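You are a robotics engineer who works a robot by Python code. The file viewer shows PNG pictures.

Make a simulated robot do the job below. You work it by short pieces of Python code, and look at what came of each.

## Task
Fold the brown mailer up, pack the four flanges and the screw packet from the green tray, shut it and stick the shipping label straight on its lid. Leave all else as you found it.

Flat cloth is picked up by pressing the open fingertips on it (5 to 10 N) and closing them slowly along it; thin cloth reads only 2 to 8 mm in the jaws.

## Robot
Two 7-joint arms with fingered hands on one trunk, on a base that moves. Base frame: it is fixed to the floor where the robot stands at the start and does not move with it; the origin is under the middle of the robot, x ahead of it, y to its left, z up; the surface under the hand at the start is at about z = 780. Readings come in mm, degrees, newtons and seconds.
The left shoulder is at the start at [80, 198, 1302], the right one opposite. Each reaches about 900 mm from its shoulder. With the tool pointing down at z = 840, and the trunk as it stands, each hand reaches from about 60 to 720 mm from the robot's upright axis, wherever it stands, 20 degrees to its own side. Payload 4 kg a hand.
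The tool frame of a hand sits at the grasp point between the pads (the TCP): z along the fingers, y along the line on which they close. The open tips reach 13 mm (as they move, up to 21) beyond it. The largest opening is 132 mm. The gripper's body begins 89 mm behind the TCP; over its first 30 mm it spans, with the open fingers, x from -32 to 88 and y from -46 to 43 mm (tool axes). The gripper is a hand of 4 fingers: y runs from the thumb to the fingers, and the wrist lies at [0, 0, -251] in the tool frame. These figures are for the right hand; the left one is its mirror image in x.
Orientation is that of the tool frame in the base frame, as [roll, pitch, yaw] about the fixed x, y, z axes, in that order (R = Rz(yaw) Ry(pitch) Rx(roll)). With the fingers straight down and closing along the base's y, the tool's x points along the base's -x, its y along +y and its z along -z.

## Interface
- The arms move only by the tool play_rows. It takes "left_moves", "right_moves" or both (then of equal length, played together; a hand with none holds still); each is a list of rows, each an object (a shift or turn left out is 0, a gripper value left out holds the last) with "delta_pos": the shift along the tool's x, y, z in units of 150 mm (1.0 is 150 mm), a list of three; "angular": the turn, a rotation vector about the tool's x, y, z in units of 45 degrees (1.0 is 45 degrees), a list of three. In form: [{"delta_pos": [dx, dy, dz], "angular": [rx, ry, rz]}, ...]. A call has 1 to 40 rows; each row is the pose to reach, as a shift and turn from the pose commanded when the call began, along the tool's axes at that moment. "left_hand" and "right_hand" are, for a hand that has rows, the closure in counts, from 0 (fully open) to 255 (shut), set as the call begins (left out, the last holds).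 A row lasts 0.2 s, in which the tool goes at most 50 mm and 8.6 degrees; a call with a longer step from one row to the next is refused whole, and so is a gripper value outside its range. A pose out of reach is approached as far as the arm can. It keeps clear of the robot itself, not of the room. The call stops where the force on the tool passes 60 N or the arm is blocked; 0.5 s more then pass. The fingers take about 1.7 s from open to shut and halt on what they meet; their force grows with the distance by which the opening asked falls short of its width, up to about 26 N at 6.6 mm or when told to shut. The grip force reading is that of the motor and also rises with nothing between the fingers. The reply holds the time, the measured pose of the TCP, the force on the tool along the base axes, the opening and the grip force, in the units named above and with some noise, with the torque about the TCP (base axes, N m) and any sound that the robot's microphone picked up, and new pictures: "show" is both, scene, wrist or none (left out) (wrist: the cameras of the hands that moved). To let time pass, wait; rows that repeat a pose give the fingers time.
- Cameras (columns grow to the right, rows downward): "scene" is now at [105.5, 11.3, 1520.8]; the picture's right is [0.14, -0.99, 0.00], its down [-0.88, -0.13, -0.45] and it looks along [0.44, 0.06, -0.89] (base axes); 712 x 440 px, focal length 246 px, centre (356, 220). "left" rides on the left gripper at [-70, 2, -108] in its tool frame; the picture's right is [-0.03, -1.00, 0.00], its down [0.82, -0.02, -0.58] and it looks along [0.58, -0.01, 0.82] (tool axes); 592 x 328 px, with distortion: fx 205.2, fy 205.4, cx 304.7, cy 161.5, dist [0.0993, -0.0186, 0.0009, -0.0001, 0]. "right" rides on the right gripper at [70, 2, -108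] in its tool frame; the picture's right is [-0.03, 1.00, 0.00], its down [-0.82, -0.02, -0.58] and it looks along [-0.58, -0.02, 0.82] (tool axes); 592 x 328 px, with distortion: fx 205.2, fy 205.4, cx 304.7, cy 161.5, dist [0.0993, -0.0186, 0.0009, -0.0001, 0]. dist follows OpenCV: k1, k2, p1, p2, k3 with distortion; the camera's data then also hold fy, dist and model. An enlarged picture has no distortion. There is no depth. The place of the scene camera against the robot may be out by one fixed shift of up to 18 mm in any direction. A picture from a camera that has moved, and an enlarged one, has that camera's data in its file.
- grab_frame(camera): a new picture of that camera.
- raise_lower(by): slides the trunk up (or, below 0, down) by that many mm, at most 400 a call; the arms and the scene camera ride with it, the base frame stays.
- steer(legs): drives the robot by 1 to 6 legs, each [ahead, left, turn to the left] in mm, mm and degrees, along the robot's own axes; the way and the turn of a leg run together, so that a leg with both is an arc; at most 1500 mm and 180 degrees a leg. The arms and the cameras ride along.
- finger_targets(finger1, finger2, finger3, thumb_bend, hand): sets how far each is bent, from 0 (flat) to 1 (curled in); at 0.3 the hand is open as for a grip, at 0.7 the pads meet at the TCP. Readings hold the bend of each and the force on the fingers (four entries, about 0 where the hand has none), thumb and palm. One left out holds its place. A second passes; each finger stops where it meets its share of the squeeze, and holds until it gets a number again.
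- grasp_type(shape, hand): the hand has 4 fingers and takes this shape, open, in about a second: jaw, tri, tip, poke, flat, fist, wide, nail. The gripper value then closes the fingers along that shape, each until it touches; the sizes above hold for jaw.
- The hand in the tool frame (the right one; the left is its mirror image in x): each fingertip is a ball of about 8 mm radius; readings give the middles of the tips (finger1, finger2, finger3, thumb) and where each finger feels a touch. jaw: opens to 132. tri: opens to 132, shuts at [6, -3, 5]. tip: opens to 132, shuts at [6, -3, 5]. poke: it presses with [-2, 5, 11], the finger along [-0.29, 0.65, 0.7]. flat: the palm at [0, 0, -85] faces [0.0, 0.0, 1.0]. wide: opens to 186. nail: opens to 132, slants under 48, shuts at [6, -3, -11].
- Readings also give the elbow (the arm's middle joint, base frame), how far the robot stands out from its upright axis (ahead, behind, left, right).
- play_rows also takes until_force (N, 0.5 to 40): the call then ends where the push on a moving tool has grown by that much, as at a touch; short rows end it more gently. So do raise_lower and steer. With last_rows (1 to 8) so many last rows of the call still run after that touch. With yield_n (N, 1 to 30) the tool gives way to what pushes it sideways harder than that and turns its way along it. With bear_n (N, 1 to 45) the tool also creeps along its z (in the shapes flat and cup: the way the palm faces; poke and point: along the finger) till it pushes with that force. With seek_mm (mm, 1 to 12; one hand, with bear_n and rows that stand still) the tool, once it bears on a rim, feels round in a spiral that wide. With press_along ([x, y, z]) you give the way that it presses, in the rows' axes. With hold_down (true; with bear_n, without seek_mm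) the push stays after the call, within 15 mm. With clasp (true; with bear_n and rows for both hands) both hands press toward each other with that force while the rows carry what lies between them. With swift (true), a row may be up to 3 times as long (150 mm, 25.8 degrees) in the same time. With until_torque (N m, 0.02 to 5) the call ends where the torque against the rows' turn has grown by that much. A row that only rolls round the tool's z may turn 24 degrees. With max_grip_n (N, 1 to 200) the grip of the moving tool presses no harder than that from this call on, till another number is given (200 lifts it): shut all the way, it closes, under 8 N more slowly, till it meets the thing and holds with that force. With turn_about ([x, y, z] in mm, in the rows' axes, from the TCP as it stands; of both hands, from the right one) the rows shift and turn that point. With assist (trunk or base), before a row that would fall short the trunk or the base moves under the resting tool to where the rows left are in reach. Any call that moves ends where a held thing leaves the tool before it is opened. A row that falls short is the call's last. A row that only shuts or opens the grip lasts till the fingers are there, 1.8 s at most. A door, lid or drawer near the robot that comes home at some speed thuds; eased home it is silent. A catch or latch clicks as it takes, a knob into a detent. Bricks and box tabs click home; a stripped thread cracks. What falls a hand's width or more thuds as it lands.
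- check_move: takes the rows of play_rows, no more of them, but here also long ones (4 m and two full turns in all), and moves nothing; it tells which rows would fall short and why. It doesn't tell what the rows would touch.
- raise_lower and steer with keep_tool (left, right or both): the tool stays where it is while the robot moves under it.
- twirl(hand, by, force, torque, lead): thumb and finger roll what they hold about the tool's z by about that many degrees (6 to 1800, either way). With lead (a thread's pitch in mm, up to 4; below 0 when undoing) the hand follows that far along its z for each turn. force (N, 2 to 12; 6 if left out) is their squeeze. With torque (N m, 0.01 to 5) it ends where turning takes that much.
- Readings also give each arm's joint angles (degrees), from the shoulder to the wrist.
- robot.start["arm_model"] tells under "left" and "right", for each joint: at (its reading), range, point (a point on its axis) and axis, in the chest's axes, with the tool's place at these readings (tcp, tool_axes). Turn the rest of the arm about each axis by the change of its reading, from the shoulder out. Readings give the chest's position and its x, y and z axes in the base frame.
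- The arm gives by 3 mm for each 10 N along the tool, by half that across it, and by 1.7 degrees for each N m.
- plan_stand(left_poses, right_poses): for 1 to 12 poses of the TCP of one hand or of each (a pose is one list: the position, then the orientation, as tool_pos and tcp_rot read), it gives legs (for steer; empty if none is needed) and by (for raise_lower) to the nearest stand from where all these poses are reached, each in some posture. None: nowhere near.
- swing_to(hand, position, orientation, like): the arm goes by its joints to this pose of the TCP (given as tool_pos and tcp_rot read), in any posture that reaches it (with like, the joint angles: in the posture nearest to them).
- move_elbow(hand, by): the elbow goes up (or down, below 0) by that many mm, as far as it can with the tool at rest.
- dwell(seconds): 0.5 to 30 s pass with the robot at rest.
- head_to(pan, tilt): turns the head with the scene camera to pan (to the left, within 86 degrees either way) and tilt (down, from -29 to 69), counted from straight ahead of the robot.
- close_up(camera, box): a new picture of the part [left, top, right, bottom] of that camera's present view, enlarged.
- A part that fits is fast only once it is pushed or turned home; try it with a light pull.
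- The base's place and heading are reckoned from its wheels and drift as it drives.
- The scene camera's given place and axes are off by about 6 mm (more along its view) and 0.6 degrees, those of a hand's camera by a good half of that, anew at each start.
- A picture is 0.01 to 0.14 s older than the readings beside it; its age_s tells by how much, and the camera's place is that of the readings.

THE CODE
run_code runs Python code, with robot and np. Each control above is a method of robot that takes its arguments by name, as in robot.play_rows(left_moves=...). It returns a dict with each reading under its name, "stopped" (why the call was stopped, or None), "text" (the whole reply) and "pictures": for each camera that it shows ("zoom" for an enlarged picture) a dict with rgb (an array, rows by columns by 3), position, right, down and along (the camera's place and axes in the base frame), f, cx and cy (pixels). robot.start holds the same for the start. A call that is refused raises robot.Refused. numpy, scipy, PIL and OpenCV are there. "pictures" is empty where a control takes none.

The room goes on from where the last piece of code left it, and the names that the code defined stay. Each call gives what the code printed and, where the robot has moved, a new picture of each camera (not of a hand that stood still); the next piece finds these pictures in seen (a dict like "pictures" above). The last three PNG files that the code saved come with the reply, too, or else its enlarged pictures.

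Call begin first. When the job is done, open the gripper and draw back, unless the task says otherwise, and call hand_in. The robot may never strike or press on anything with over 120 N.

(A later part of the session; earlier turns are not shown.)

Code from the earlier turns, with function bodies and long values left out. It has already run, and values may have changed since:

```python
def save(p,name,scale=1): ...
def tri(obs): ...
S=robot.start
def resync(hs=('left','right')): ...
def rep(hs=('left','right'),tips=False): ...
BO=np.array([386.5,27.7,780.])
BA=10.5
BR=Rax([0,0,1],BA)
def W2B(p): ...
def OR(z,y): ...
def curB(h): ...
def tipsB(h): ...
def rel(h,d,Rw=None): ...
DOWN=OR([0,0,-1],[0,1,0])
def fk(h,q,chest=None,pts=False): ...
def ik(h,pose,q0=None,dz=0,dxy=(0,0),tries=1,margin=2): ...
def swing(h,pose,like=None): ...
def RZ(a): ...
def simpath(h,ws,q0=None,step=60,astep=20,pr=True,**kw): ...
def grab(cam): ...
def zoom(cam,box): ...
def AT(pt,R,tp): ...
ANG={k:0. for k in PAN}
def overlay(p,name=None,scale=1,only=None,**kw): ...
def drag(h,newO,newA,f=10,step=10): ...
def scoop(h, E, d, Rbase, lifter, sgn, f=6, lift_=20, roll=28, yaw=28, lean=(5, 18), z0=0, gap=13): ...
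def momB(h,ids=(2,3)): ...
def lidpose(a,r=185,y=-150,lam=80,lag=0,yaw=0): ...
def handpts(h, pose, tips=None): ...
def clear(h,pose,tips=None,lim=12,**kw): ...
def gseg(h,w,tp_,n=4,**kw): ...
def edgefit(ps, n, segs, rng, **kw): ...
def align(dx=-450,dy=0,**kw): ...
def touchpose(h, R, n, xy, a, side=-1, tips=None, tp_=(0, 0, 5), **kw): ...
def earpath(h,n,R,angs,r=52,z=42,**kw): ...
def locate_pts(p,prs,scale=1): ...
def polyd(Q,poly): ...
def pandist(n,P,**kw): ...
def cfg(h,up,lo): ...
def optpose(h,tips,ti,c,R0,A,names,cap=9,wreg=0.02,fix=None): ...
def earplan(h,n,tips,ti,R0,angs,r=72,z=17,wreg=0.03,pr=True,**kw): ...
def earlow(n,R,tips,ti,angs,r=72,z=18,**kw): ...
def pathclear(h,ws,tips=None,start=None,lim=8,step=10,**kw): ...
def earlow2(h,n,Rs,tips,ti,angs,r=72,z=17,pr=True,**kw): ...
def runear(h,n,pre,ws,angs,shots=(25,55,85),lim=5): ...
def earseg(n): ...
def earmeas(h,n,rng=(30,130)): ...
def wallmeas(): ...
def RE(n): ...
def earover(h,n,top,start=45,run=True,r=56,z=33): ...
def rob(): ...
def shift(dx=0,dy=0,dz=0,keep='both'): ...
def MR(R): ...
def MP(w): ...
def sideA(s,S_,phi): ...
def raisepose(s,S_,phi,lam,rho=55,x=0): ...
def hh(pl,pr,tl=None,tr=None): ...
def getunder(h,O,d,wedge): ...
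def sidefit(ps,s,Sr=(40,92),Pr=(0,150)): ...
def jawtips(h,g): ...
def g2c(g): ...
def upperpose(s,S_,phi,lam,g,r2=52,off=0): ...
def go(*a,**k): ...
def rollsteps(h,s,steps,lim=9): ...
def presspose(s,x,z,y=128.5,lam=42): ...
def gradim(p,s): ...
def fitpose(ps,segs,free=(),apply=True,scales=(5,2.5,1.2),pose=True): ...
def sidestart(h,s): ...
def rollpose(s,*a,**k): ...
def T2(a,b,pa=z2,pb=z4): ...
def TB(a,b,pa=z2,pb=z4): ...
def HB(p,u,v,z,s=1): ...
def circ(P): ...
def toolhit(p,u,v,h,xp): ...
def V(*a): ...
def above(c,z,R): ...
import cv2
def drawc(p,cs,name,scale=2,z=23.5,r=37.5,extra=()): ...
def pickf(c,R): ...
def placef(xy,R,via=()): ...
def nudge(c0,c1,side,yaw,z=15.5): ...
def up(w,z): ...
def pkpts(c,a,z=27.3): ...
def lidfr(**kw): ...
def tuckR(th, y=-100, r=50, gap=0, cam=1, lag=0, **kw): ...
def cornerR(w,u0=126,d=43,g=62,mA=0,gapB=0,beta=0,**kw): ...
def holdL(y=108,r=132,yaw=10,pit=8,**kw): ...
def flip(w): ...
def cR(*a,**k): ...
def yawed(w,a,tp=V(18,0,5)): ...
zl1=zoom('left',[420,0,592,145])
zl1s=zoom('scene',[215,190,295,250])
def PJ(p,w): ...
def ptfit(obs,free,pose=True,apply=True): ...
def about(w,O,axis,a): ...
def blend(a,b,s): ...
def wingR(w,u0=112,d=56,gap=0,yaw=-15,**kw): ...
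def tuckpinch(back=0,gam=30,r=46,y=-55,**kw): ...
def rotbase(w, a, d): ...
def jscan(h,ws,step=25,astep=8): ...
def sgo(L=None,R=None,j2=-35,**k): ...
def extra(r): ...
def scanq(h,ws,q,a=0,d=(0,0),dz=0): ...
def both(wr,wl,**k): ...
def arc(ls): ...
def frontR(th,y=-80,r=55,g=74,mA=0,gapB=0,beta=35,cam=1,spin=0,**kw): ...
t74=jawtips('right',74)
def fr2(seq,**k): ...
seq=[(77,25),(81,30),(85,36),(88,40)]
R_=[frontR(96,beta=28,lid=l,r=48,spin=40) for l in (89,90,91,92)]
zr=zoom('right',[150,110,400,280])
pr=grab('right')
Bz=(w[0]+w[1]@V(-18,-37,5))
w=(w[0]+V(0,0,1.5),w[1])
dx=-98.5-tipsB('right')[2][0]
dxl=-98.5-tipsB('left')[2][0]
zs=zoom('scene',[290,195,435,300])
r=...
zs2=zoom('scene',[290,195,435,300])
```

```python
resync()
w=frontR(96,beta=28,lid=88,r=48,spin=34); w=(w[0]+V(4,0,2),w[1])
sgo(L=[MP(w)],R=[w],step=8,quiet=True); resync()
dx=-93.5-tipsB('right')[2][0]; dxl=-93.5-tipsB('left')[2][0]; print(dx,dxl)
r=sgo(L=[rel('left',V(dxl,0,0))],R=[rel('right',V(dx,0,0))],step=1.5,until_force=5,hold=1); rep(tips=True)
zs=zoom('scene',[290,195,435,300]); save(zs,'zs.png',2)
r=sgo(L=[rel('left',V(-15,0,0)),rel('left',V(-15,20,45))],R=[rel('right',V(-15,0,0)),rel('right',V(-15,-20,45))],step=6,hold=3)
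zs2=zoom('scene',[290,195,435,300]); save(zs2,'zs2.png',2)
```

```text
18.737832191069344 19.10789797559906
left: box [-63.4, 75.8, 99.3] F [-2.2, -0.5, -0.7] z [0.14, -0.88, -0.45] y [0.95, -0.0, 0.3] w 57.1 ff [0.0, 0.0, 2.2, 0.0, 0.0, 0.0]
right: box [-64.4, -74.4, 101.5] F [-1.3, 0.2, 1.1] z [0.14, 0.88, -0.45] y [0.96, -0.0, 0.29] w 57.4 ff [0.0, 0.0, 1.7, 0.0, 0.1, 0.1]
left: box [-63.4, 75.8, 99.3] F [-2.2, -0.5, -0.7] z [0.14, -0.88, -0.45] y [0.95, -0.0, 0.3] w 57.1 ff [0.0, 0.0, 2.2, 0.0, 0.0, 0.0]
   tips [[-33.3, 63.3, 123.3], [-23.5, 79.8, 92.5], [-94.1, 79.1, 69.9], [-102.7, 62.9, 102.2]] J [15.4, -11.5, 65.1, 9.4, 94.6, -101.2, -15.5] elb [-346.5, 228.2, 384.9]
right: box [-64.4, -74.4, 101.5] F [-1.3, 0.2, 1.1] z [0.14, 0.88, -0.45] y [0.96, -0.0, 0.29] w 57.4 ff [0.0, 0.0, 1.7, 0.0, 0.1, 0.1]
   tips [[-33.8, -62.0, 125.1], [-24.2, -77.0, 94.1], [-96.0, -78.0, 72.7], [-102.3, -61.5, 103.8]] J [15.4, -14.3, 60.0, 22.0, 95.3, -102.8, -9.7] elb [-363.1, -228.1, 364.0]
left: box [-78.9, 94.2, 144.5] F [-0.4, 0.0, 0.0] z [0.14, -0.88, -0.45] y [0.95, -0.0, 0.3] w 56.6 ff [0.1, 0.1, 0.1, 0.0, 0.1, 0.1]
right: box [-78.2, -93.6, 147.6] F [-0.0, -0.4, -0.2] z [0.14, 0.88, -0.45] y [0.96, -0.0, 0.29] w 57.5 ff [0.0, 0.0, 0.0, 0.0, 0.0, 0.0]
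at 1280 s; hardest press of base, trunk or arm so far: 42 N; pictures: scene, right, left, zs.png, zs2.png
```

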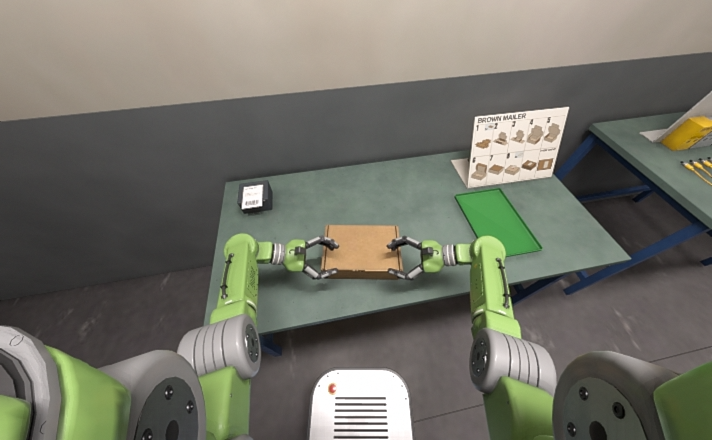

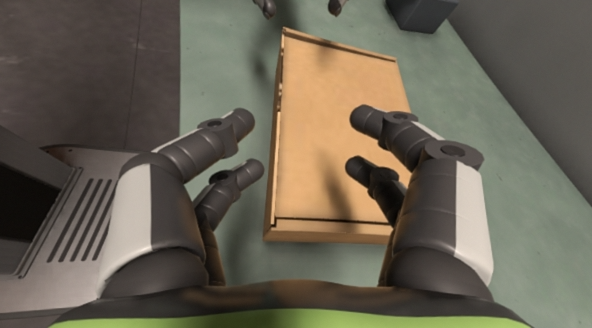

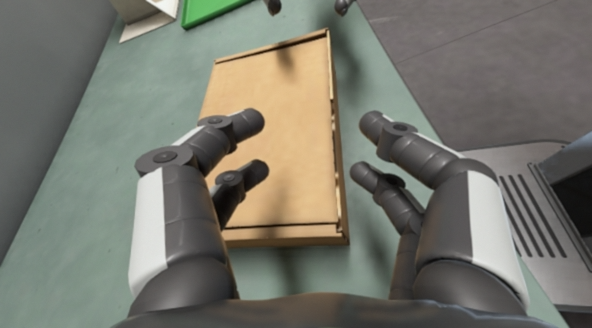

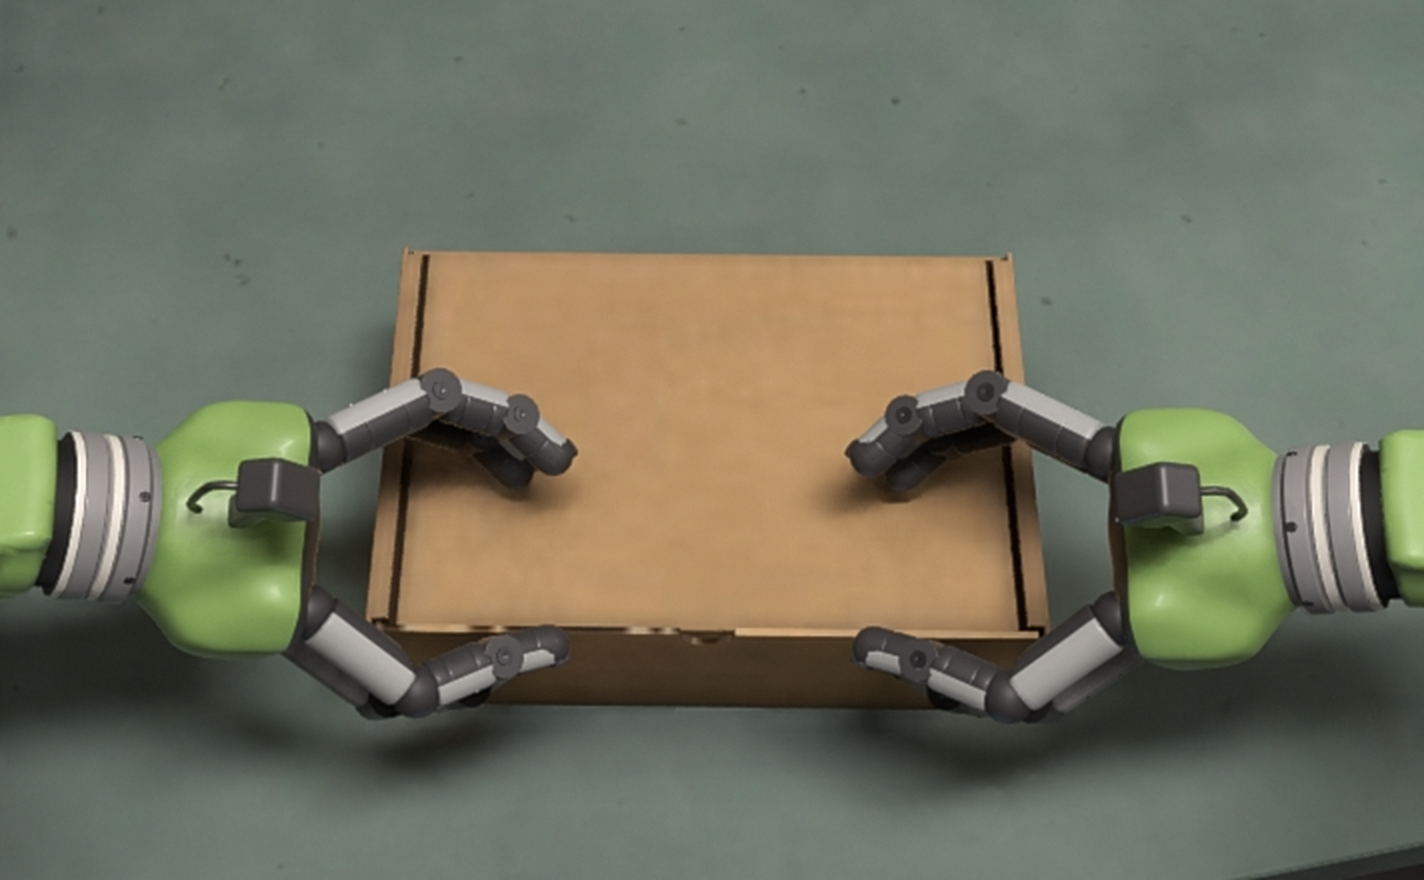

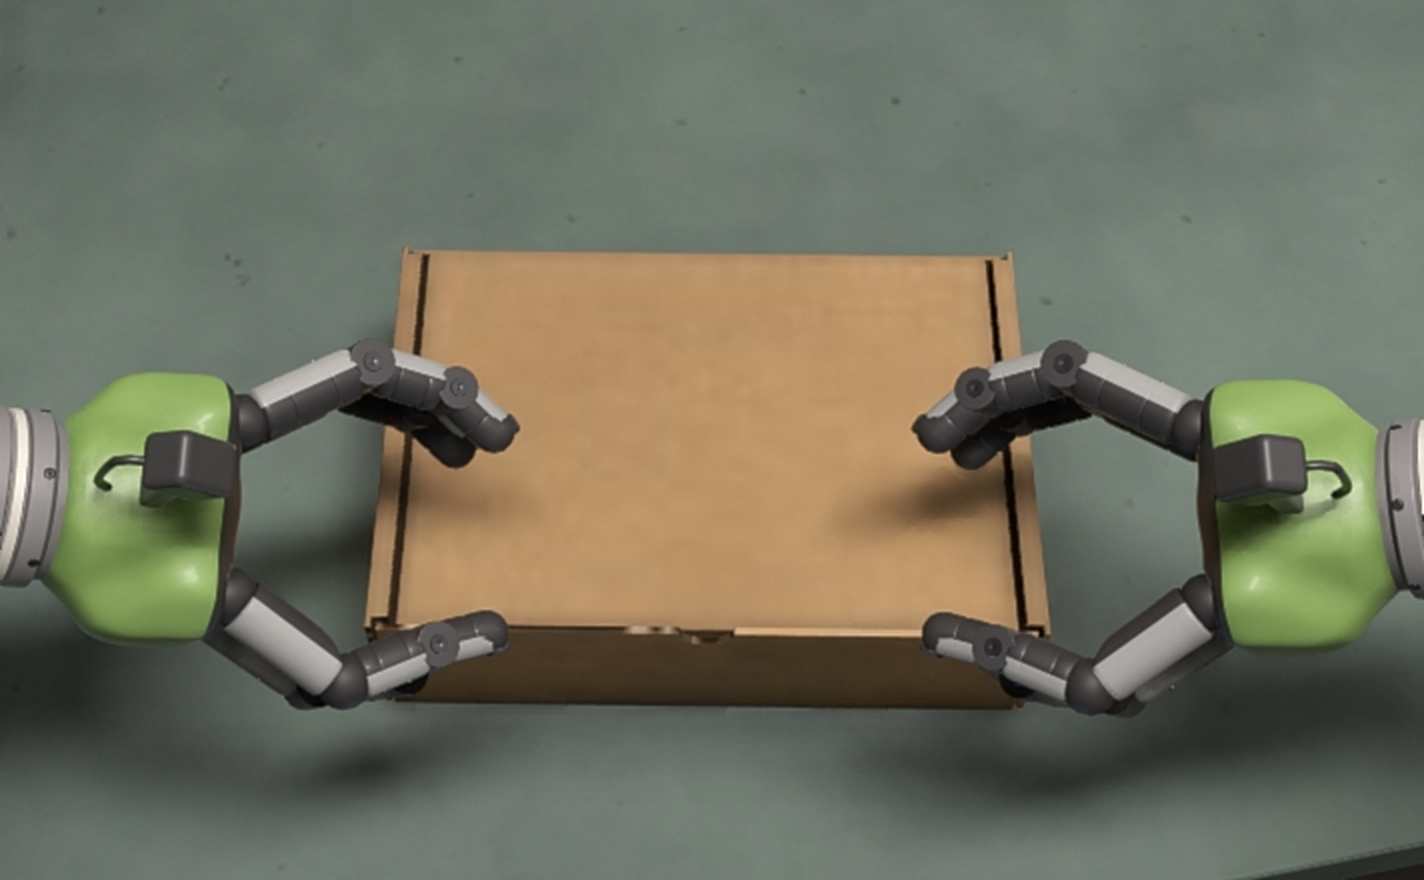

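```python
zc=zoom('scene',[500,140,565,192]); save(zc,'zc.png',2)
zl=zoom('scene',[225,175,285,220]); save(zl,'zl.png',2)
BO_l,BA_l=BO.copy(),BA
```

```text
at 1280 s; hardest press of base, trunk or arm so far: 42 N; pictures: zc.png, zl.png
```

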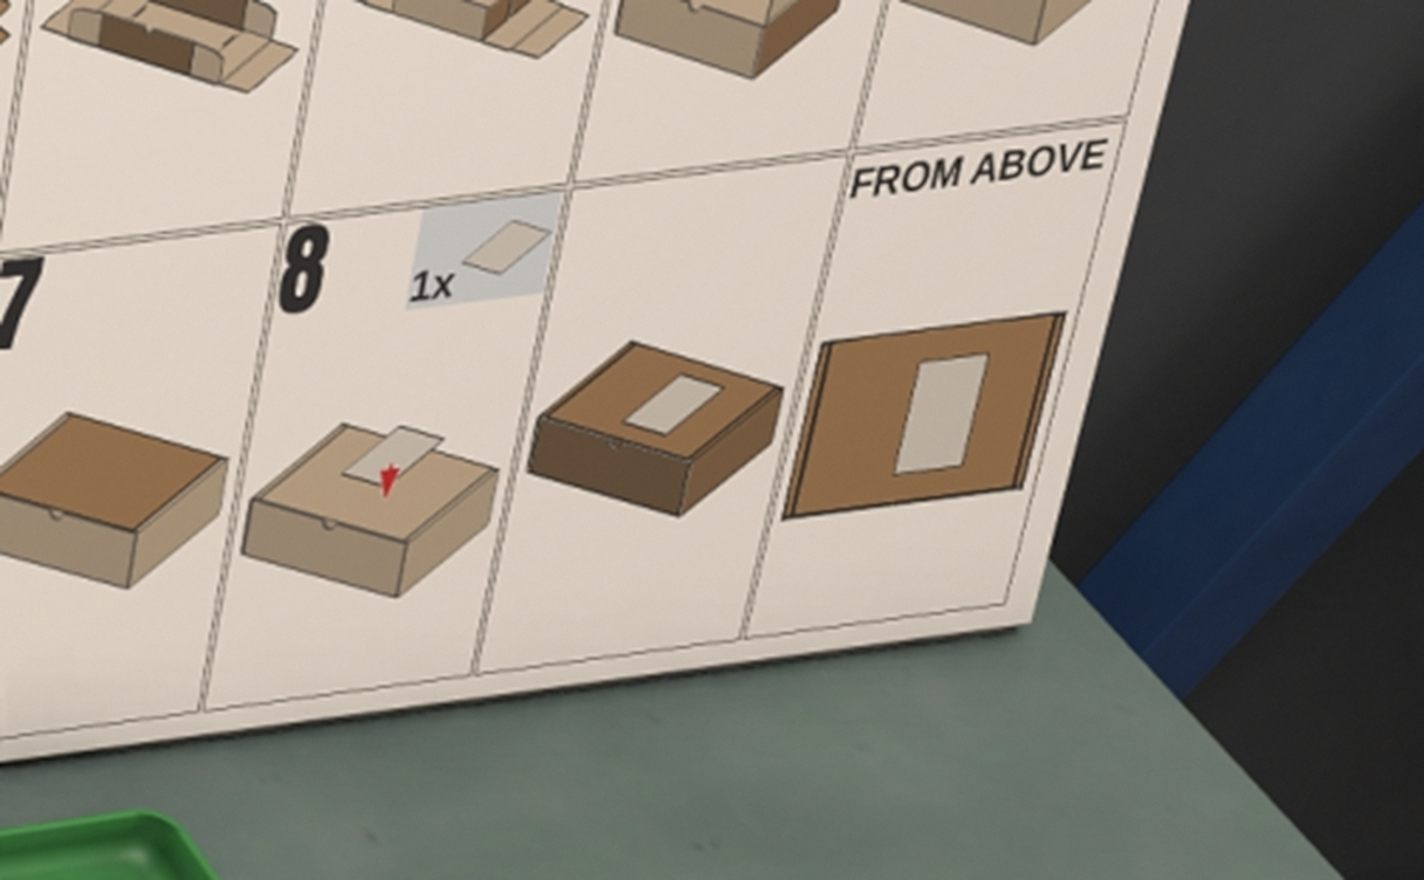

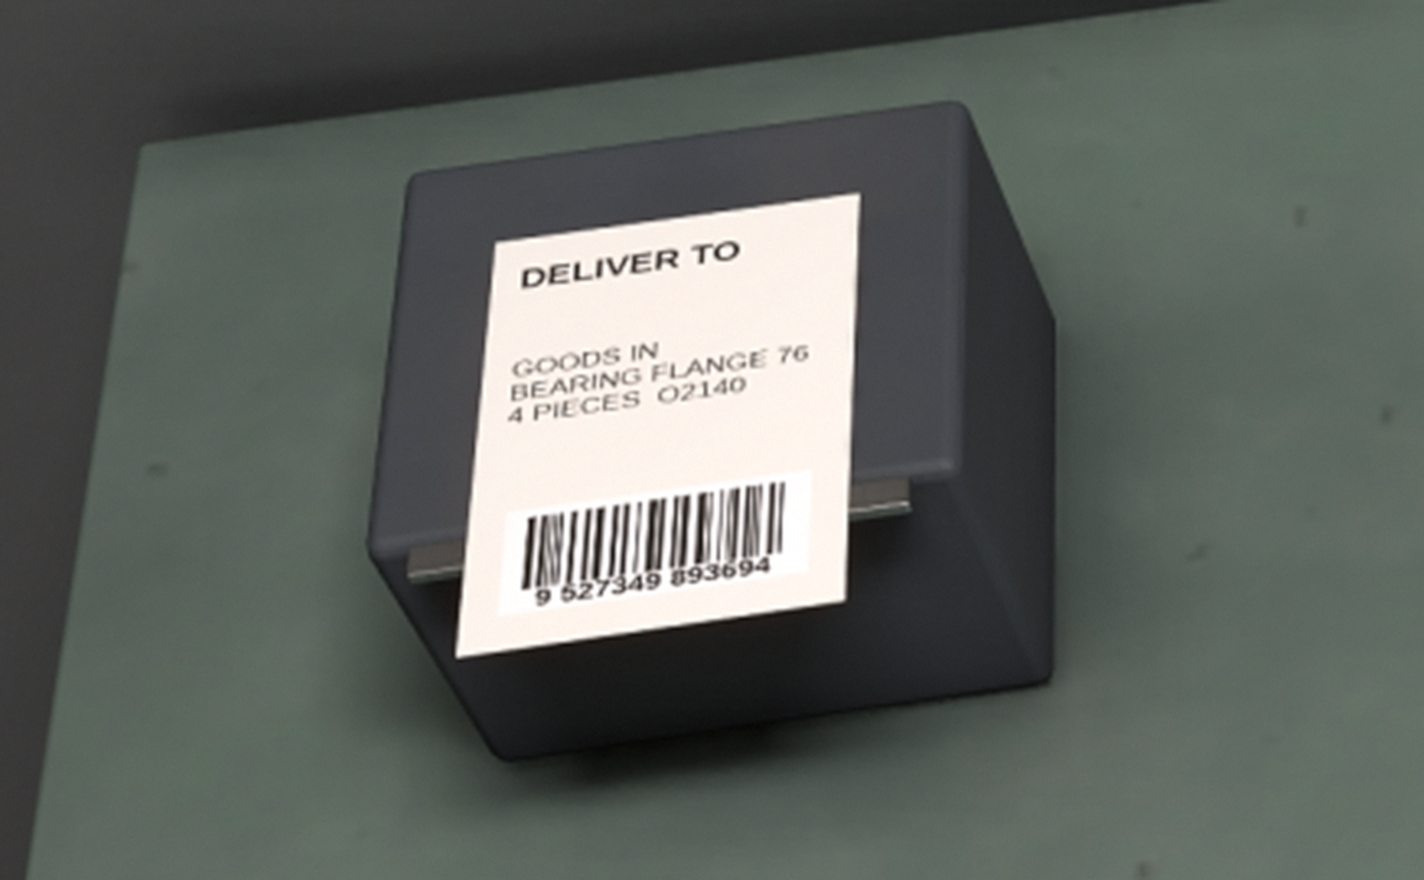

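```python
H=cv2.getPerspectiveTransform(np.float32([(823,343),(1066,312),(1021,489),(783,520)]),np.float32([(90,136),(90,-136),(-90,-136),(-90,136)]))
Lc=cv2.perspectiveTransform(np.float32([[(919,363),(990,353),(963,466),(894,475)]]),H)[0]; print(Lc.round(1),Lc.mean(0))
def tr(*o): 
    r=tri([(p,(u+0.5)/s-0.5,(v+0.5)/s-0.5) for p,s,(u,v) in o]); return W2B(np.array(r[0])),np.round(r[1],1)
for nm,a,b,c in [('near-left',(559,231),(207,331),(456,657)),('near-right',(457,553),(364,318),(846,600)),('far-left',(1122,181),(245,148),(496,241)),('far-right',(921,519),(389,136),(861,193)),
                 ('bar left',(692,158),(194,295),(408,580)),('bar right',(533,584),(394,278),(910,510))]:
    P,e=tr((zl1,2,a),(zl1s,1,b)); print(nm,P.round(1),e)
```

```text
[[ 56.8  19.9]
 [ 57.7 -59.6]
 [-57.3 -60.6]
 [-57.4  18. ]] [ -0.1 -20.6]
near-left [171.7 463.9  77.4] [0.1 0.1]
near-right [186.9 389.5  76.5] [0.7 0.7]
far-left [283.6 485.7  76.9] [0.3 0.3]
far-right [297.8 411.8  77.6] [0.6 0.6]
bar left [193.1 479.8  75. ] [0.3 0.3]
bar right [212.2 382.7  75.2] [0.9 0.9]
at 1280 s; hardest press of base, trunk or arm so far: 42 N; pictures: none, as the robot has not moved
```

```python
ps=grab('scene')
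print('table edge',[HB(ps,u,v,0).round(0) for u,v in [(230,338),(400,304),(628,261),(225,183),(590,124)]], rob())
LBn=V(179.3,426.7,77); LBa=11.2
def labelpose(P,yaw,pitch,cam=1):
    tz=RZ(yaw)@V(np.cos(np.radians(pitch)),0,-np.sin(np.radians(pitch))); up_=RZ(yaw)@V(np.sin(np.radians(pitch)),0,np.cos(np.radians(pitch)))
    return AT(P,OR(tz,cam*up_),V(0,0,5))
def asbase(w,X,Yy,hd):
    (cx,cy),h0,_=rob(); return rotbase(w,hd-h0,(X-cx,Yy-cy))
d=RZ(LBa)@V(1,0,0)
pick=labelpose(LBn+11*d,LBa,8); print(pick[1].round(2),curB('left')[1].round(2))
res=[]
for hd in (10,25,40):
  for X in (-450,-520,-590):
    for Yy in (-100,0,100,200):
      for dz in (-130,):
        for cam in (1,-1):
            w=labelpose(LBn+11*d,LBa,8,cam)
            e,q=ik('left',asbase(w,X,Yy,hd),q0=np.array([30,0,50,30,125,-70,-40 if cam==1 else 100.]),dz=dz)
            if e<0.5 and q[1]>-28 and q[5]<-25 and q[4]<158: res.append((hd,X,Yy,dz,cam,q.round(0).astype(int).tolist()))
for x in res: print(x)
```

```text
table edge [array([-282.,  410.,    0.]), array([-171., -129.,    0.]), array([  -5., -985.,    0.]), array([377., 636.,   0.]), array([  849., -1296.,     0.])] ([-542.6, -4.7], np.float64(0.5), 1398)
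[[-0.2  0.1  1. ]
 [ 1.   0.   0.2]
 [ 0.   1.  -0.1]] [[ 0.3  0.9  0.1]
 [ 0.5 -0.  -0.9]
 [-0.8  0.3 -0.5]]
(10, -450, -100, -130, 1, [28, 5, 35, 37, 106, -31, -95])
(10, -450, -100, -130, -1, [28, 3, 44, 27, 112, -32, 79])
(10, -520, -100, -130, 1, [23, 27, 16, 29, 119, -27, -110])
(10, -520, -100, -130, -1, [23, 26, 21, 22, 123, -28, 66])
(25, -450, -100, -130, 1, [9, 20, 22, 32, 114, -27, -105])
(25, -450, -100, -130, -1, [9, 19, 28, 24, 120, -28, 70])
at 1280 s; hardest press of base, trunk or arm so far: 42 N; pictures: none, as the robot has not moved
```

```python
def search(poses,h,seeds,bases,cond):
    out=[]
    for hd,X,Yy,dz in bases:
        for sd in seeds:
            q=np.array(sd,float); qs=[]; ok=True
            for w in poses:
                e,q=ik(h,asbase(w,X,Yy,hd),q0=q,dz=dz); qs.append(q.round(0).astype(int).tolist())
                if e>0.5 or not cond(q): ok=False; break
            if ok: out.append(((hd,X,Yy,dz),qs))
    return out
cond=lambda q:q[1]>-25 and abs(q[5])>25 and abs(q[4])<150 and abs(q[6])<160
for cam in (1,-1):
    print('cam',cam)
    poses=[labelpose(LBn-60*d,LBa,8,cam),labelpose(LBn+11*d,LBa,8,cam),labelpose(LBn-30*d+V(0,0,90),LBa,15,cam)]
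    bases=[(hd,X,Yy,dz) for hd in (0,10) for X in (-560,-620,-680) for Yy in (50,150) for dz in (-100,0)]
    for b,qs in search(poses,'left',[[10,0,50,40,0,45,90*cam]],bases,cond): print(b,qs)
```

```text
cam 1
cam -1
at 1280 s; hardest press of base, trunk or arm so far: 42 N; pictures: none, as the robot has not moved
```

```python
for hd,X,Yy,dz in ((0,-600,100,-100),(0,-600,100,0),(0,-520,100,0),(10,-520,0,-50),(0,-660,200,-100)):
    w=asbase(labelpose(LBn+11*d,LBa,8,1),X,Yy,hd); print(hd,X,Yy,dz)
    seen_=[]
    for sd in ([10,0,50,40,0,45,90],[10,0,50,40,0,45,-90],[10,0,50,40,0,-45,90],[10,0,50,40,0,-45,-90],[30,0,50,30,125,-70,-40],[30,0,50,30,-100,60,90]):
        e,q=ik('left',w,q0=np.array(sd,float),dz=dz); print('   ',round(float(e),1),q.round(0))
```

```text
0 -600 100 -100
    0.0 [10. 20. 27. 18. -1. 19. -8.]
    0.0 [10. 20. 29. 15. -2. 20. -8.]
    0.0 [10. 21. 19. 29.  0. 15. -8.]
    0.0 [10. 21. 18. 29.  1. 15. -8.]
    0.0 [10. 23. 13. 35.  2. 13. -8.]
    0.0 [10. 21. 32. 10. -3. 23. -8.]
0 -600 100 0
    32.0 [ 10.  45. -12.  19.  -5.  28.  -9.]
    32.0 [ 10.  45. -12.  19.  -5.  28.  -9.]
    32.0 [ 10.  45. -12.  19.  -5.  28.  -9.]
    32.0 [ 10.  45. -12.  19.  -5.  28.  -9.]
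    38.1 [  13.   42.  -12.   27.  162.  -21. -153.]
    32.0 [ 10.  45. -12.  19.  -5.  28.  -9.]
0 -520 100 0
    0.0 [ 12.  21.   9.  20. -11.  37.  -8.]
    0.0 [ 12.  22.  13.  14. -12.  40.  -9.]
    0.0 [ 12.  22.   4.  26. -11.  34.  -7.]
    0.0 [ 12.  22.   7.  23. -11.  36.  -7.]
    15.5 [  15.   25.  -12.   48.  162.  -23. -153.]
    0.0 [ 12.  22.  13.  14. -12.  40.  -9.]
10 -520 0 -50
    0.0 [ 12.  31.   5.  22. -33.  31.  13.]
    0.0 [ 12.  34.  11.   7. -31.  38.   7.]
    0.0 [ 12.  31.   1.  26. -34.  30.  15.]
    0.0 [  12.   32.   -1.   28.  161.  -29. -149.]
    0.0 [  12.   31.    4.   23.  162.  -31. -150.]
    0.0 [ 12.  31.   4.  22. -33.  31.  14.]
0 -660 200 -100
    10.3 [  -2.   53.  -12.   19. -142.  -27.  160.]
    10.3 [ -2.  53. -12.  19.  24.  27. -34.]
    10.3 [  -2.   53.  -12.   19. -142.  -27.  160.]
    10.3 [ -2.  53. -12.  19.  24.  27. -34.]
    10.3 [ -2.  53. -12.  19.  24.  27. -34.]
    10.3 [  -2.   53.  -12.   19. -142.  -27.  160.]
at 1280 s; hardest press of base, trunk or arm so far: 42 N; pictures: none, as the robot has not moved
```

```python
cond=lambda q:q[1]>-25 and abs(q[5])>22 and abs(q[4])<120 and abs(q[6])<160
poses=[labelpose(LBn-50*d,LBa,8),labelpose(LBn+11*d,LBa,8),labelpose(LBn-30*d+V(0,0,80),LBa,10)]
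bases=[(hd,X,Yy,dz) for hd in (10,) for X in (-470,-500,-530) for Yy in (40,90) for dz in (-40,0)]
for b,qs in search(poses,'left',[[10,20,20,20,0,40,0]],bases,cond): print(b,qs)
al=20; Pp=V(57-103*np.cos(np.radians(al)),-20,81+103*np.sin(np.radians(al)))
place=[labelpose(Pp+V(0,0,40),0,al),labelpose(Pp,0,al),labelpose(Pp+V(-45,0,10),0,al)]
prs=[(V(27,-20,130),DOWN),(V(27,-20,92),DOWN)]
print('place')
for hd in (10,25):
  for X in (-600,-650,-700):
    for Yy in (-60,20,100):
      for dz in (-40,30):
        a=search(place,'left',[[-30,0,40,30,0,40,0]],[(hd,X,Yy,dz)],cond)
        b=search(prs,'right',[[-10,10,50,30,45,-125,-30]],[(hd,X,Yy,dz)],lambda q:q[1]>-25)
        if a and b: print((hd,X,Yy,dz),a[0][1][1:],b[0][1][1])
```

```text
place
(10, -600, 20, 30) [[-52, -6, 57, 6, 69, 46, -73], [-57, -18, 69, 7, 72, 51, -77]] [-5, 29, 25, 26, 29, -96, -45]
(10, -600, 100, -40) [[-60, -1, 62, 5, 81, 54, -90], [-65, -11, 72, 7, 82, 60, -93]] [3, 16, 43, 34, 38, -114, -45]
(10, -600, 100, 30) [[-60, 15, 35, 6, 72, 54, -76], [-65, 1, 50, 7, 75, 59, -81]] [3, 22, 30, 30, 30, -99, -53]
(10, -650, 20, -40) [[-47, -7, 67, 7, 81, 40, -88], [-52, -20, 79, 9, 83, 45, -90]] [-4, 43, 19, 22, 32, -102, -44]
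(10, -650, 100, -40) [[-55, 11, 49, 6, 81, 49, -89], [-60, -2, 62, 8, 83, 54, -93]] [4, 36, 26, 25, 33, -106, -50]
(10, -650, 100, 30) [[-55, 33, 11, 11, 68, 50, -72], [-60, 12, 35, 14, 76, 53, -82]] [4, 51, 2, 19, 25, -86, -59]
(25, -600, -60, -40) [[-53, -10, 34, 59, -52, -35, 76], [-56, -20, 38, 68, -49, -40, 77]] [3, 12, 47, 34, 38, -115, -30]
(25, -600, -60, 30) [[-53, -6, 55, 8, 62, 32, -66], [-56, -20, 69, 9, 65, 35, -69]] [3, 18, 35, 31, 31, -100, -37]
(25, -600, 20, -40) [[-62, -5, 65, 7, 81, 40, -88], [-67, -18, 77, 9, 83, 45, -91]] [12, 5, 51, 40, 40, -118, -37]
(25, -600, 20, 30) [[-63, 9, 40, 8, 67, 41, -72], [-67, -5, 56, 8, 72, 45, -77]] [12, 10, 40, 37, 33, -104, -45]
(25, -600, 100, -40) [[-70, 17, 20, 41, -60, -51, 101], [-74, 6, 27, 49, -55, -58, 98]] [22, 2, 52, 43, 41, -120, -46]
(25, -600, 100, 30) [[-70, 40, 0, 14, 67, 50, -71], [-74, 15, 25, 24, 79, 53, -87]] [22, 7, 41, 40, 33, -106, -53]
(25, -650, -60, -40) [[-49, 2, 27, 53, -52, -31, 74], [-52, -9, 33, 62, -48, -36, 72]] [5, 29, 33, 27, 35, -108, -36]
(25, -650, -60, 30) [[-49, 10, 38, 10, 60, 29, -64], [-52, -7, 57, 10, 65, 31, -69]] [5, 39, 15, 22, 27, -91, -43]
(25, -650, 20, -40) [[-59, 9, 50, 8, 82, 36, -88], [-62, -6, 65, 10, 85, 40, -92]] [14, 21, 39, 31, 37, -112, -42]
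(25, -650, 20, 30) [[-59, 29, 16, 11, 63, 38, -67], [-62, 8, 41, 10, 71, 41, -76]] [14, 28, 26, 27, 29, -97, -49]
(25, -650, 100, -40) [[-66, 32, 8, 33, -68, -45, 105], [-70, 17, 18, 45, -58, -52, 97]] [22, 18, 41, 34, 38, -114, -50]
(25, -700, -60, -40) [[-47, 16, 17, 46, -57, -27, 76], [-49, 3, 26, 56, -48, -32, 70]] [7, 59, 2, 18, 28, -94, -44]
(25, -700, 20, -40) [[-55, 30, 7, 38, -68, -34, 95], [-58, 14, 18, 49, -56, -40, 85]] [15, 43, 19, 23, 32, -102, -48]
at 1280 s; hardest press of base, trunk or arm so far: 42 N; pictures: none, as the robot has not moved
```

```python
for b in [(10,-490,80,0),(10,-520,60,0),(10,-520,0,0),(5,-520,90,-20),(10,-490,-20,-40),(0,-500,100,-30)]:
    o=scanq('left',[asbase(w,b[1],b[2],b[0]) for w in poses],np.array([10,20,20,20,0,40,0.]),dz=b[3]); print(b,o)
print(S['left_joint angles'],S['right_joint angles'])
pl=grab('left'); ps=grab('scene'); print('leg',HB(ps,262,350,-500).round(0),HB(ps,280,355,-780).round(0),'base corner',HB(ps,310,400,-560).round(0),HB(ps,413,400,-560).round(0),HB(ps,361,368,-560).round(0))
```

```text
(10, -490, 80, 0) [(0.0, [4, -1, 28, 28, -14, 32, -3]), (0.0, [3, 27, 4, 18, -14, 39, -7]), (0.0, [4, -14, 46, 40, -19, 10, 13])]
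(10, -520, 60, 0) [(0.0, [6, 11, 21, 20, -18, 36, -2]), (12.4, [5, 41, -12, 19, -16, 36, -4]), (0.0, [5, -2, 31, 45, -37, 9, 32])]
(10, -520, 0, 0) [(0.0, [14, 22, 12, 13, -33, 42, 5]), (22.0, [12, 43, -12, 19, -28, 34, 7]), (0.0, [14, 7, 18, 50, -73, 15, 63])]
(5, -520, 90, -20) [(0.0, [7, -3, 32, 30, -10, 27, -4]), (0.0, [7, 20, 14, 20, -11, 33, -6]), (0.0, [7, -15, 50, 39, -13, 7, 9])]
(10, -490, -20, -40) [(0.0, [19, -1, 45, 11, -45, 36, 20]), (0.0, [16, 24, 18, 11, -39, 37, 14]), (0.0, [18, -12, 69, 11, -61, 24, 44])]
(0, -500, 100, -30) [(0.0, [13, -15, 38, 40, -12, 22, 0]), (0.0, [13, 2, 29, 30, -11, 25, -2]), (0.0, [13, -28, 63, 39, -19, 8, 15])]
[18.9, -21.7, 79.0, 11.6, 96.6, -108.8, -8.5] [19.1, -23.8, 71.8, 25.8, 98.0, -111.0, -1.9]
leg [-252.  476. -500.] [-241.  463. -780.] base corner [-445.  229. -560.] [-439. -243. -560.] [-316.   -5. -560.]
at 1280 s; hardest press of base, trunk or arm so far: 42 N; pictures: none, as the robot has not moved
```

```python
resync()
pL,RL=curB('left'); pR,RR=curB('right')
wsL=[(V(-70,170,180),RL),(V(-50,250,230),RZ(15)@RL)]
wsR=[(V(-60,-170,175),RR),(V(-40,-250,180),blend((pR,RR),(pR,DOWN),0.5)[1]),(V(-20,-300,180),DOWN)]
print(jscan('left',wsL),jscan('right',wsR))
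sgo(L=wsL,R=wsR,step=25); resync()
tgt=labelpose(V(150,330,210),5,3)
e,qt=ik('left',tgt,q0=np.array([10,20,20,20,-20,35,0.])); print(e,qt.round(0),S['left_joint angles'])
q0=np.array(S['left_joint angles'])
for s in np.linspace(0,1,9):
    f=fk('left',q0*(1-s)+qt*s); print(round(s,2),W2B(f[0]).round(0),(BR.T@f[1][:,2]).round(2) if not callable(BR) else (BR().T@f[1][:,2]).round(2))
```

```text
(array([  18.9,  -21.7,   79. ,    5.6,   96.6, -122.7,   -8.5]), array([  38.7,  -13. ,   88.3,   11.6,  102.3, -108.8,    4.4]), np.float64(3.630347888154065e-05)) (array([  13. ,  -23.8,   53.2,   17.6,   52. , -142.8,  -50.4]), array([  28. ,    4. ,   72. ,   56.1,  102.6, -111. ,    3.1]), np.float64(7.13362668797766e-05))
left: box [-48.1, 250.8, 230.3] F [-0.2, 0.4, 0.5] z [0.35, -0.82, -0.45] y [0.93, 0.24, 0.3] w 56.6 ff [0.0, 0.0, 0.0, 0.1, 0.0, 0.0]
right: box [-20.1, -300.9, 180.9] F [0.1, -0.0, -0.8] z [-0.0, -0.0, -1.0] y [-0.0, 1.0, -0.0] w 57.5 ff [0.0, 0.0, 0.1, 0.1, 0.0, 0.1]
0.0008640082708748449 [ 17. -15.  61.  23. -43.  25.  28.] [38.5, -16.2, 88.6, 6.5, 102.2, -121.8, 5.3]
0.0 [-414.  209. -548.] [ 0.3 -0.8 -0.5]
0.12 [-388.  229. -606.] [ 0.4 -0.7 -0.6]
0.25 [-367.  265. -659.] [ 0.4 -0.5 -0.8]
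0.38 [-346.  313. -694.] [ 0.5 -0.2 -0.8]
0.5 [-322.  360. -702.] [ 0.6  0.1 -0.8]
0.62 [-292.  391. -684.] [ 0.7  0.3 -0.7]
0.75 [-258.  390. -646.] [ 0.8  0.3 -0.5]
0.88 [-228.  351. -604.] [ 0.9  0.2 -0.2]
1.0 [-215.  277. -570.] [ 1.   0.  -0.1]
at 1285 s; hardest press of base, trunk or arm so far: 42 N; pictures: scene, right, left
```

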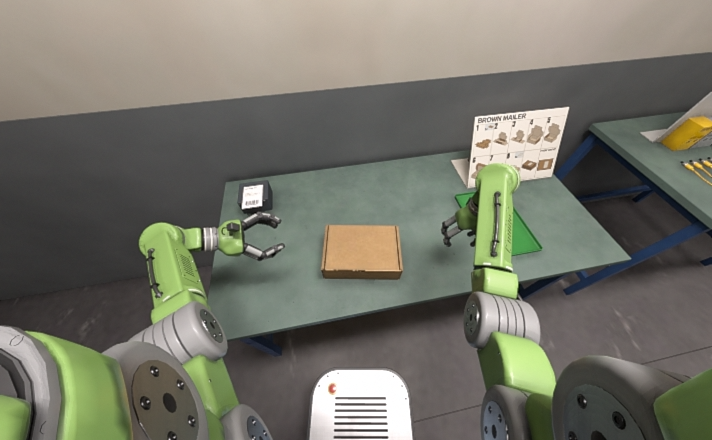

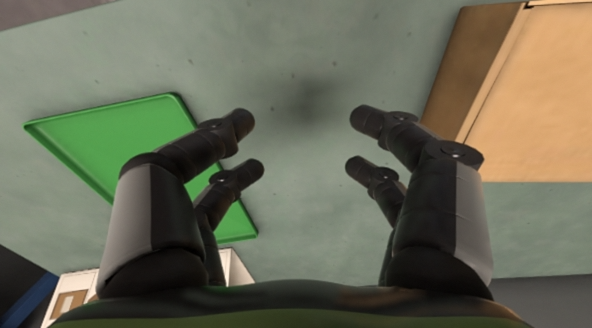

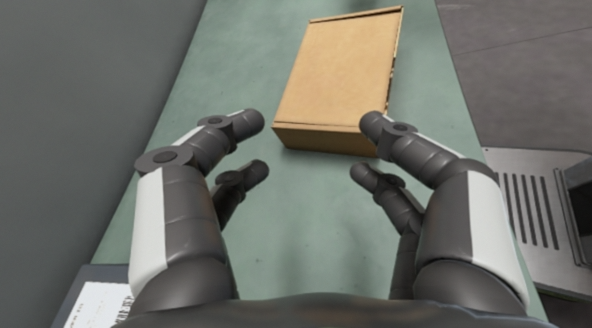

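```python
tgt=labelpose(V(120,400,230),42,10)
e,qt=ik('left',tgt,q0=np.array([5,-10,65,15,80,35,-85.])); print(e,qt.round(0))
for s in np.linspace(0,1,9):
    f=fk('left',q0*(1-s)+qt*s); print(round(s,2),np.round(f[0],0),f[1][:,2].round(2))
```

```text
4.240637488656189e-05 [  5. -16.  71.  19.  75.  42. -88.]
0.0 [-50. 250. 232.] [ 0.4 -0.8 -0.5]
0.12 [ 14. 244. 238.] [ 0.5 -0.7 -0.4]
0.25 [ 71. 251. 239.] [ 0.7 -0.6 -0.3]
0.38 [117. 268. 237.] [ 0.8 -0.4 -0.3]
0.5 [149. 293. 234.] [ 0.9 -0.2 -0.3]
0.62 [165. 322. 232.] [ 1.   0.  -0.3]
0.75 [164. 352. 230.] [ 0.9  0.2 -0.2]
0.88 [148. 378. 230.] [ 0.9  0.5 -0.2]
1.0 [116. 397. 231.] [ 0.7  0.7 -0.2]
at 1285 s; hardest press of base, trunk or arm so far: 42 N; pictures: none, as the robot has not moved
```

```python
r=swing('left',tgt,like=qt.tolist()); resync(); rep(('left',)); print(S['left_joint angles'])
ws=[labelpose(V(90,400,120),35,3),labelpose(V(100,350,110),12,3),labelpose(V(100,310,110),0,3)]
print(jscan('left',ws)); simpath('left',ws)
```

```text
left: box [115.8, 395.4, 229.8] F [0.2, -0.4, -0.3] z [0.73, 0.66, -0.17] y [0.13, 0.12, 0.99] w 56.7 ff [0.0, 0.0, 0.0, 0.0, 0.0, 0.1]
   tips [[135.6, 389.1, 264.6], [112.9, 416.8, 265.0], [101.9, 407.9, 193.2], [127.3, 380.2, 193.0]] J [4.9, -16.4, 73.6, 16.3, 73.1, 41.9, -85.9] elb [-350.3, 203.9, 396.4]
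left: box [115.8, 395.4, 229.8] F [0.2, -0.4, -0.3] z [0.73, 0.66, -0.17] y [0.13, 0.12, 0.99] w 56.7 ff [0.0, 0.0, 0.0, 0.0, 0.0, 0.1]
[4.9, -16.4, 73.6, 16.3, 73.1, 41.9, -85.9]
(array([  4.9, -16.4,  33. ,  16.3, -47.1,  33.5, -85.9]), array([20.2, -3.1, 73.6, 31.6, 73.1, 43.7, 17.9]), np.float64(0.0004112013903734557))
   left [85.9, 397.1, 120.3] err 0.0 [  9.  -3.  36.  24.  32.  44. -47.]
   left [95.1, 349.0, 110.3] err 0.0 [ 18.  -6.  37.  25. -21.  37.   0.]
   left [95.0, 310.0, 110.3] err 0.0 [ 20.  -7.  41.  19. -46.  45.  16.]
at 1288 s; hardest press of base, trunk or arm so far: 42 N; pictures: scene, left
```

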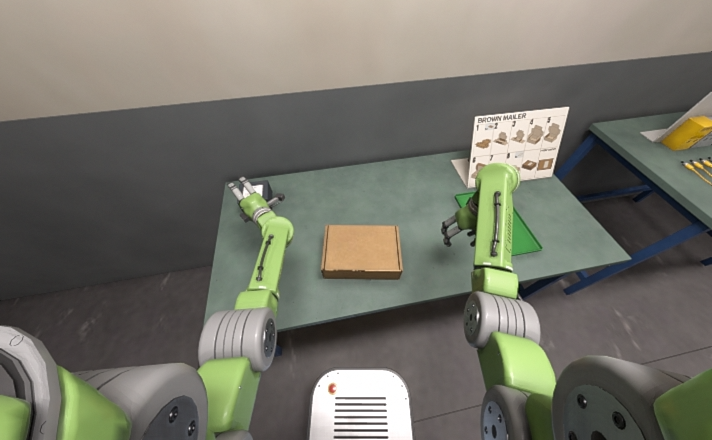

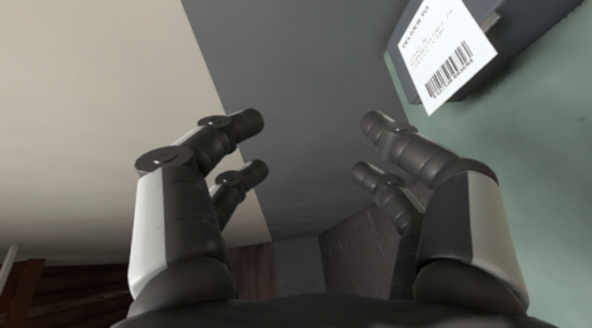

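```python
print(scanq('left',[labelpose(LBn-60*d+V(0,0,25),LBa,8),labelpose(LBn+11*d,LBa,8),labelpose(LBn-30*d+V(0,0,40),LBa,8)],np.array([18,-6,37,25,-21,37,0.]),dz=-50))
r=robot.raise_lower(by=-50); S.update({k:v for k,v in r.items() if k!='pictures'}); resync(); rep(); print(rob())
ws=[labelpose(V(100,410,125),35,5),labelpose(V(115,412,105),22,6),labelpose(LBn-55*d+V(0,0,25),LBa,8)]
print(jscan('left',ws))
sgo(L=ws,lh=g2c(44),step=15,astep=4); resync(); print(S['left_joint angles'])
pl=grab('left'); zA=zoom('left',[270,60,480,240]); save(zA,'zA.png',2)
```

```text
[(0.0, [27, -8, 53, 17, -48, 28, 29]), (0.0, [24, 28, 13, 15, -37, 34, 15]), (0.0, [26, -1, 46, 23, -52, 24, 36])]
left: box [116.3, 396.3, 181.4] F [0.4, -0.2, -0.1] z [0.73, 0.66, -0.17] y [0.13, 0.12, 0.99] w 56.7 ff [0.0, 0.0, 0.0, 0.0, 0.0, 0.1]
right: box [-21.7, -300.7, 130.2] F [-0.8, -0.8, 0.0] z [-0.0, -0.0, -1.0] y [-0.0, 1.0, -0.0] w 57.5 ff [0.0, 0.0, 0.0, 0.0, 0.0, 0.0]
([-542.6, -4.7], np.float64(0.5), 1351)
(array([  4.8, -15.9,  36.3,  16.5, -47.3,  17.6, -87. ]), array([26.5, -5.8, 71.3, 40. , 73.9, 41.9, 27.6]), np.float64(0.0012656392311048649))
left: box [120.6, 416.3, 101.8] F [0.0, 0.2, 0.8] z [0.97, 0.19, -0.14] y [0.14, 0.03, 0.99] w 26.8 ff [0.0, 0.0, 0.0, 0.0, 0.0, 0.0]
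[26.7, -4.5, 38.2, 34.9, -58.1, 23.7, 42.2]
at 1293 s; hardest press of base, trunk or arm so far: 42 N; pictures: scene, right, left, zA.png
```

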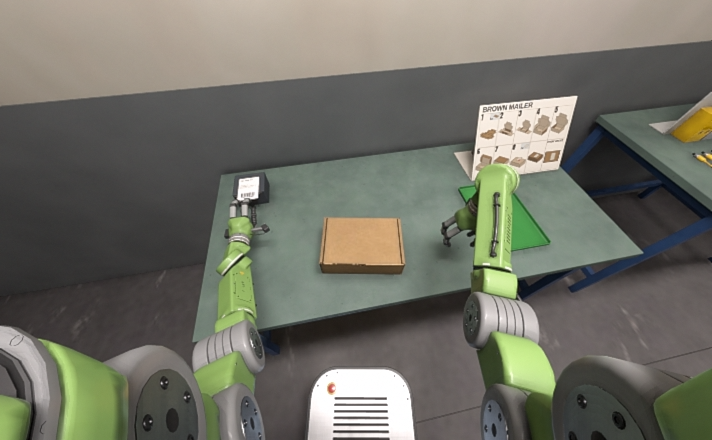

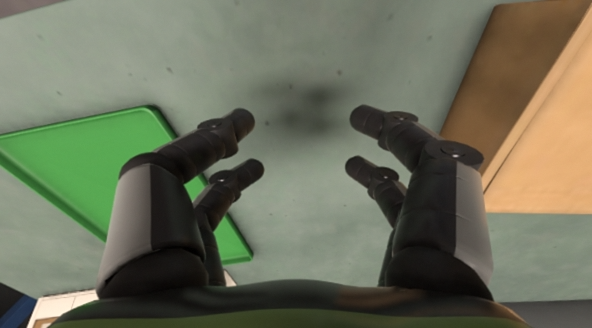

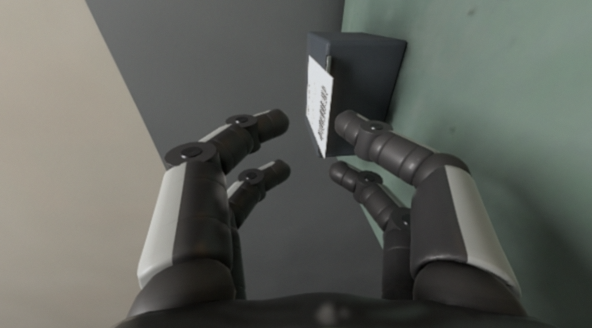

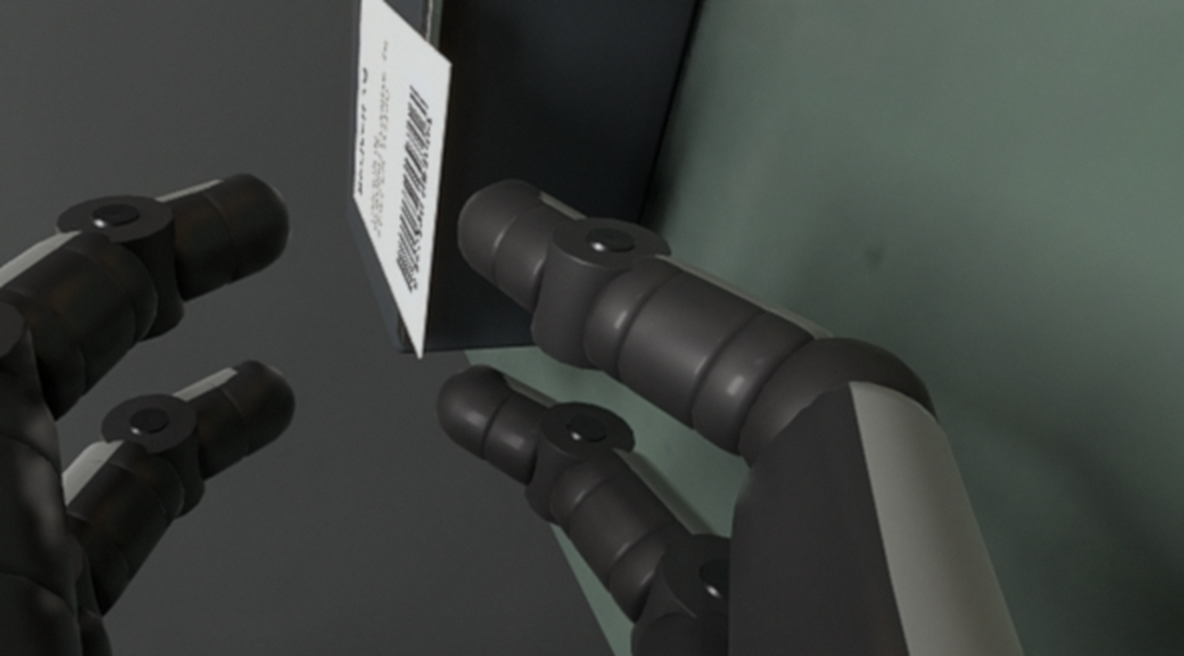

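```python
zB=zoom('scene',[220,165,280,225]); save(zB,'zB.png',2)
sgo(L=[labelpose(LBn-25*d+V(0,0,3),LBa,7)],step=8); resync()
zC=zoom('left',[240,40,420,220]); save(zC,'zC.png',2)
```

```text
left: box [149.1, 420.4, 81.5] F [0.2, -0.0, -0.1] z [0.97, 0.19, -0.12] y [0.12, 0.02, 0.99] w 26.8 ff [0.0, 0.0, 0.0, 0.1, 0.1, 0.0]
at 1294 s; hardest press of base, trunk or arm so far: 42 N; pictures: scene, left, zB.png, zC.png
```

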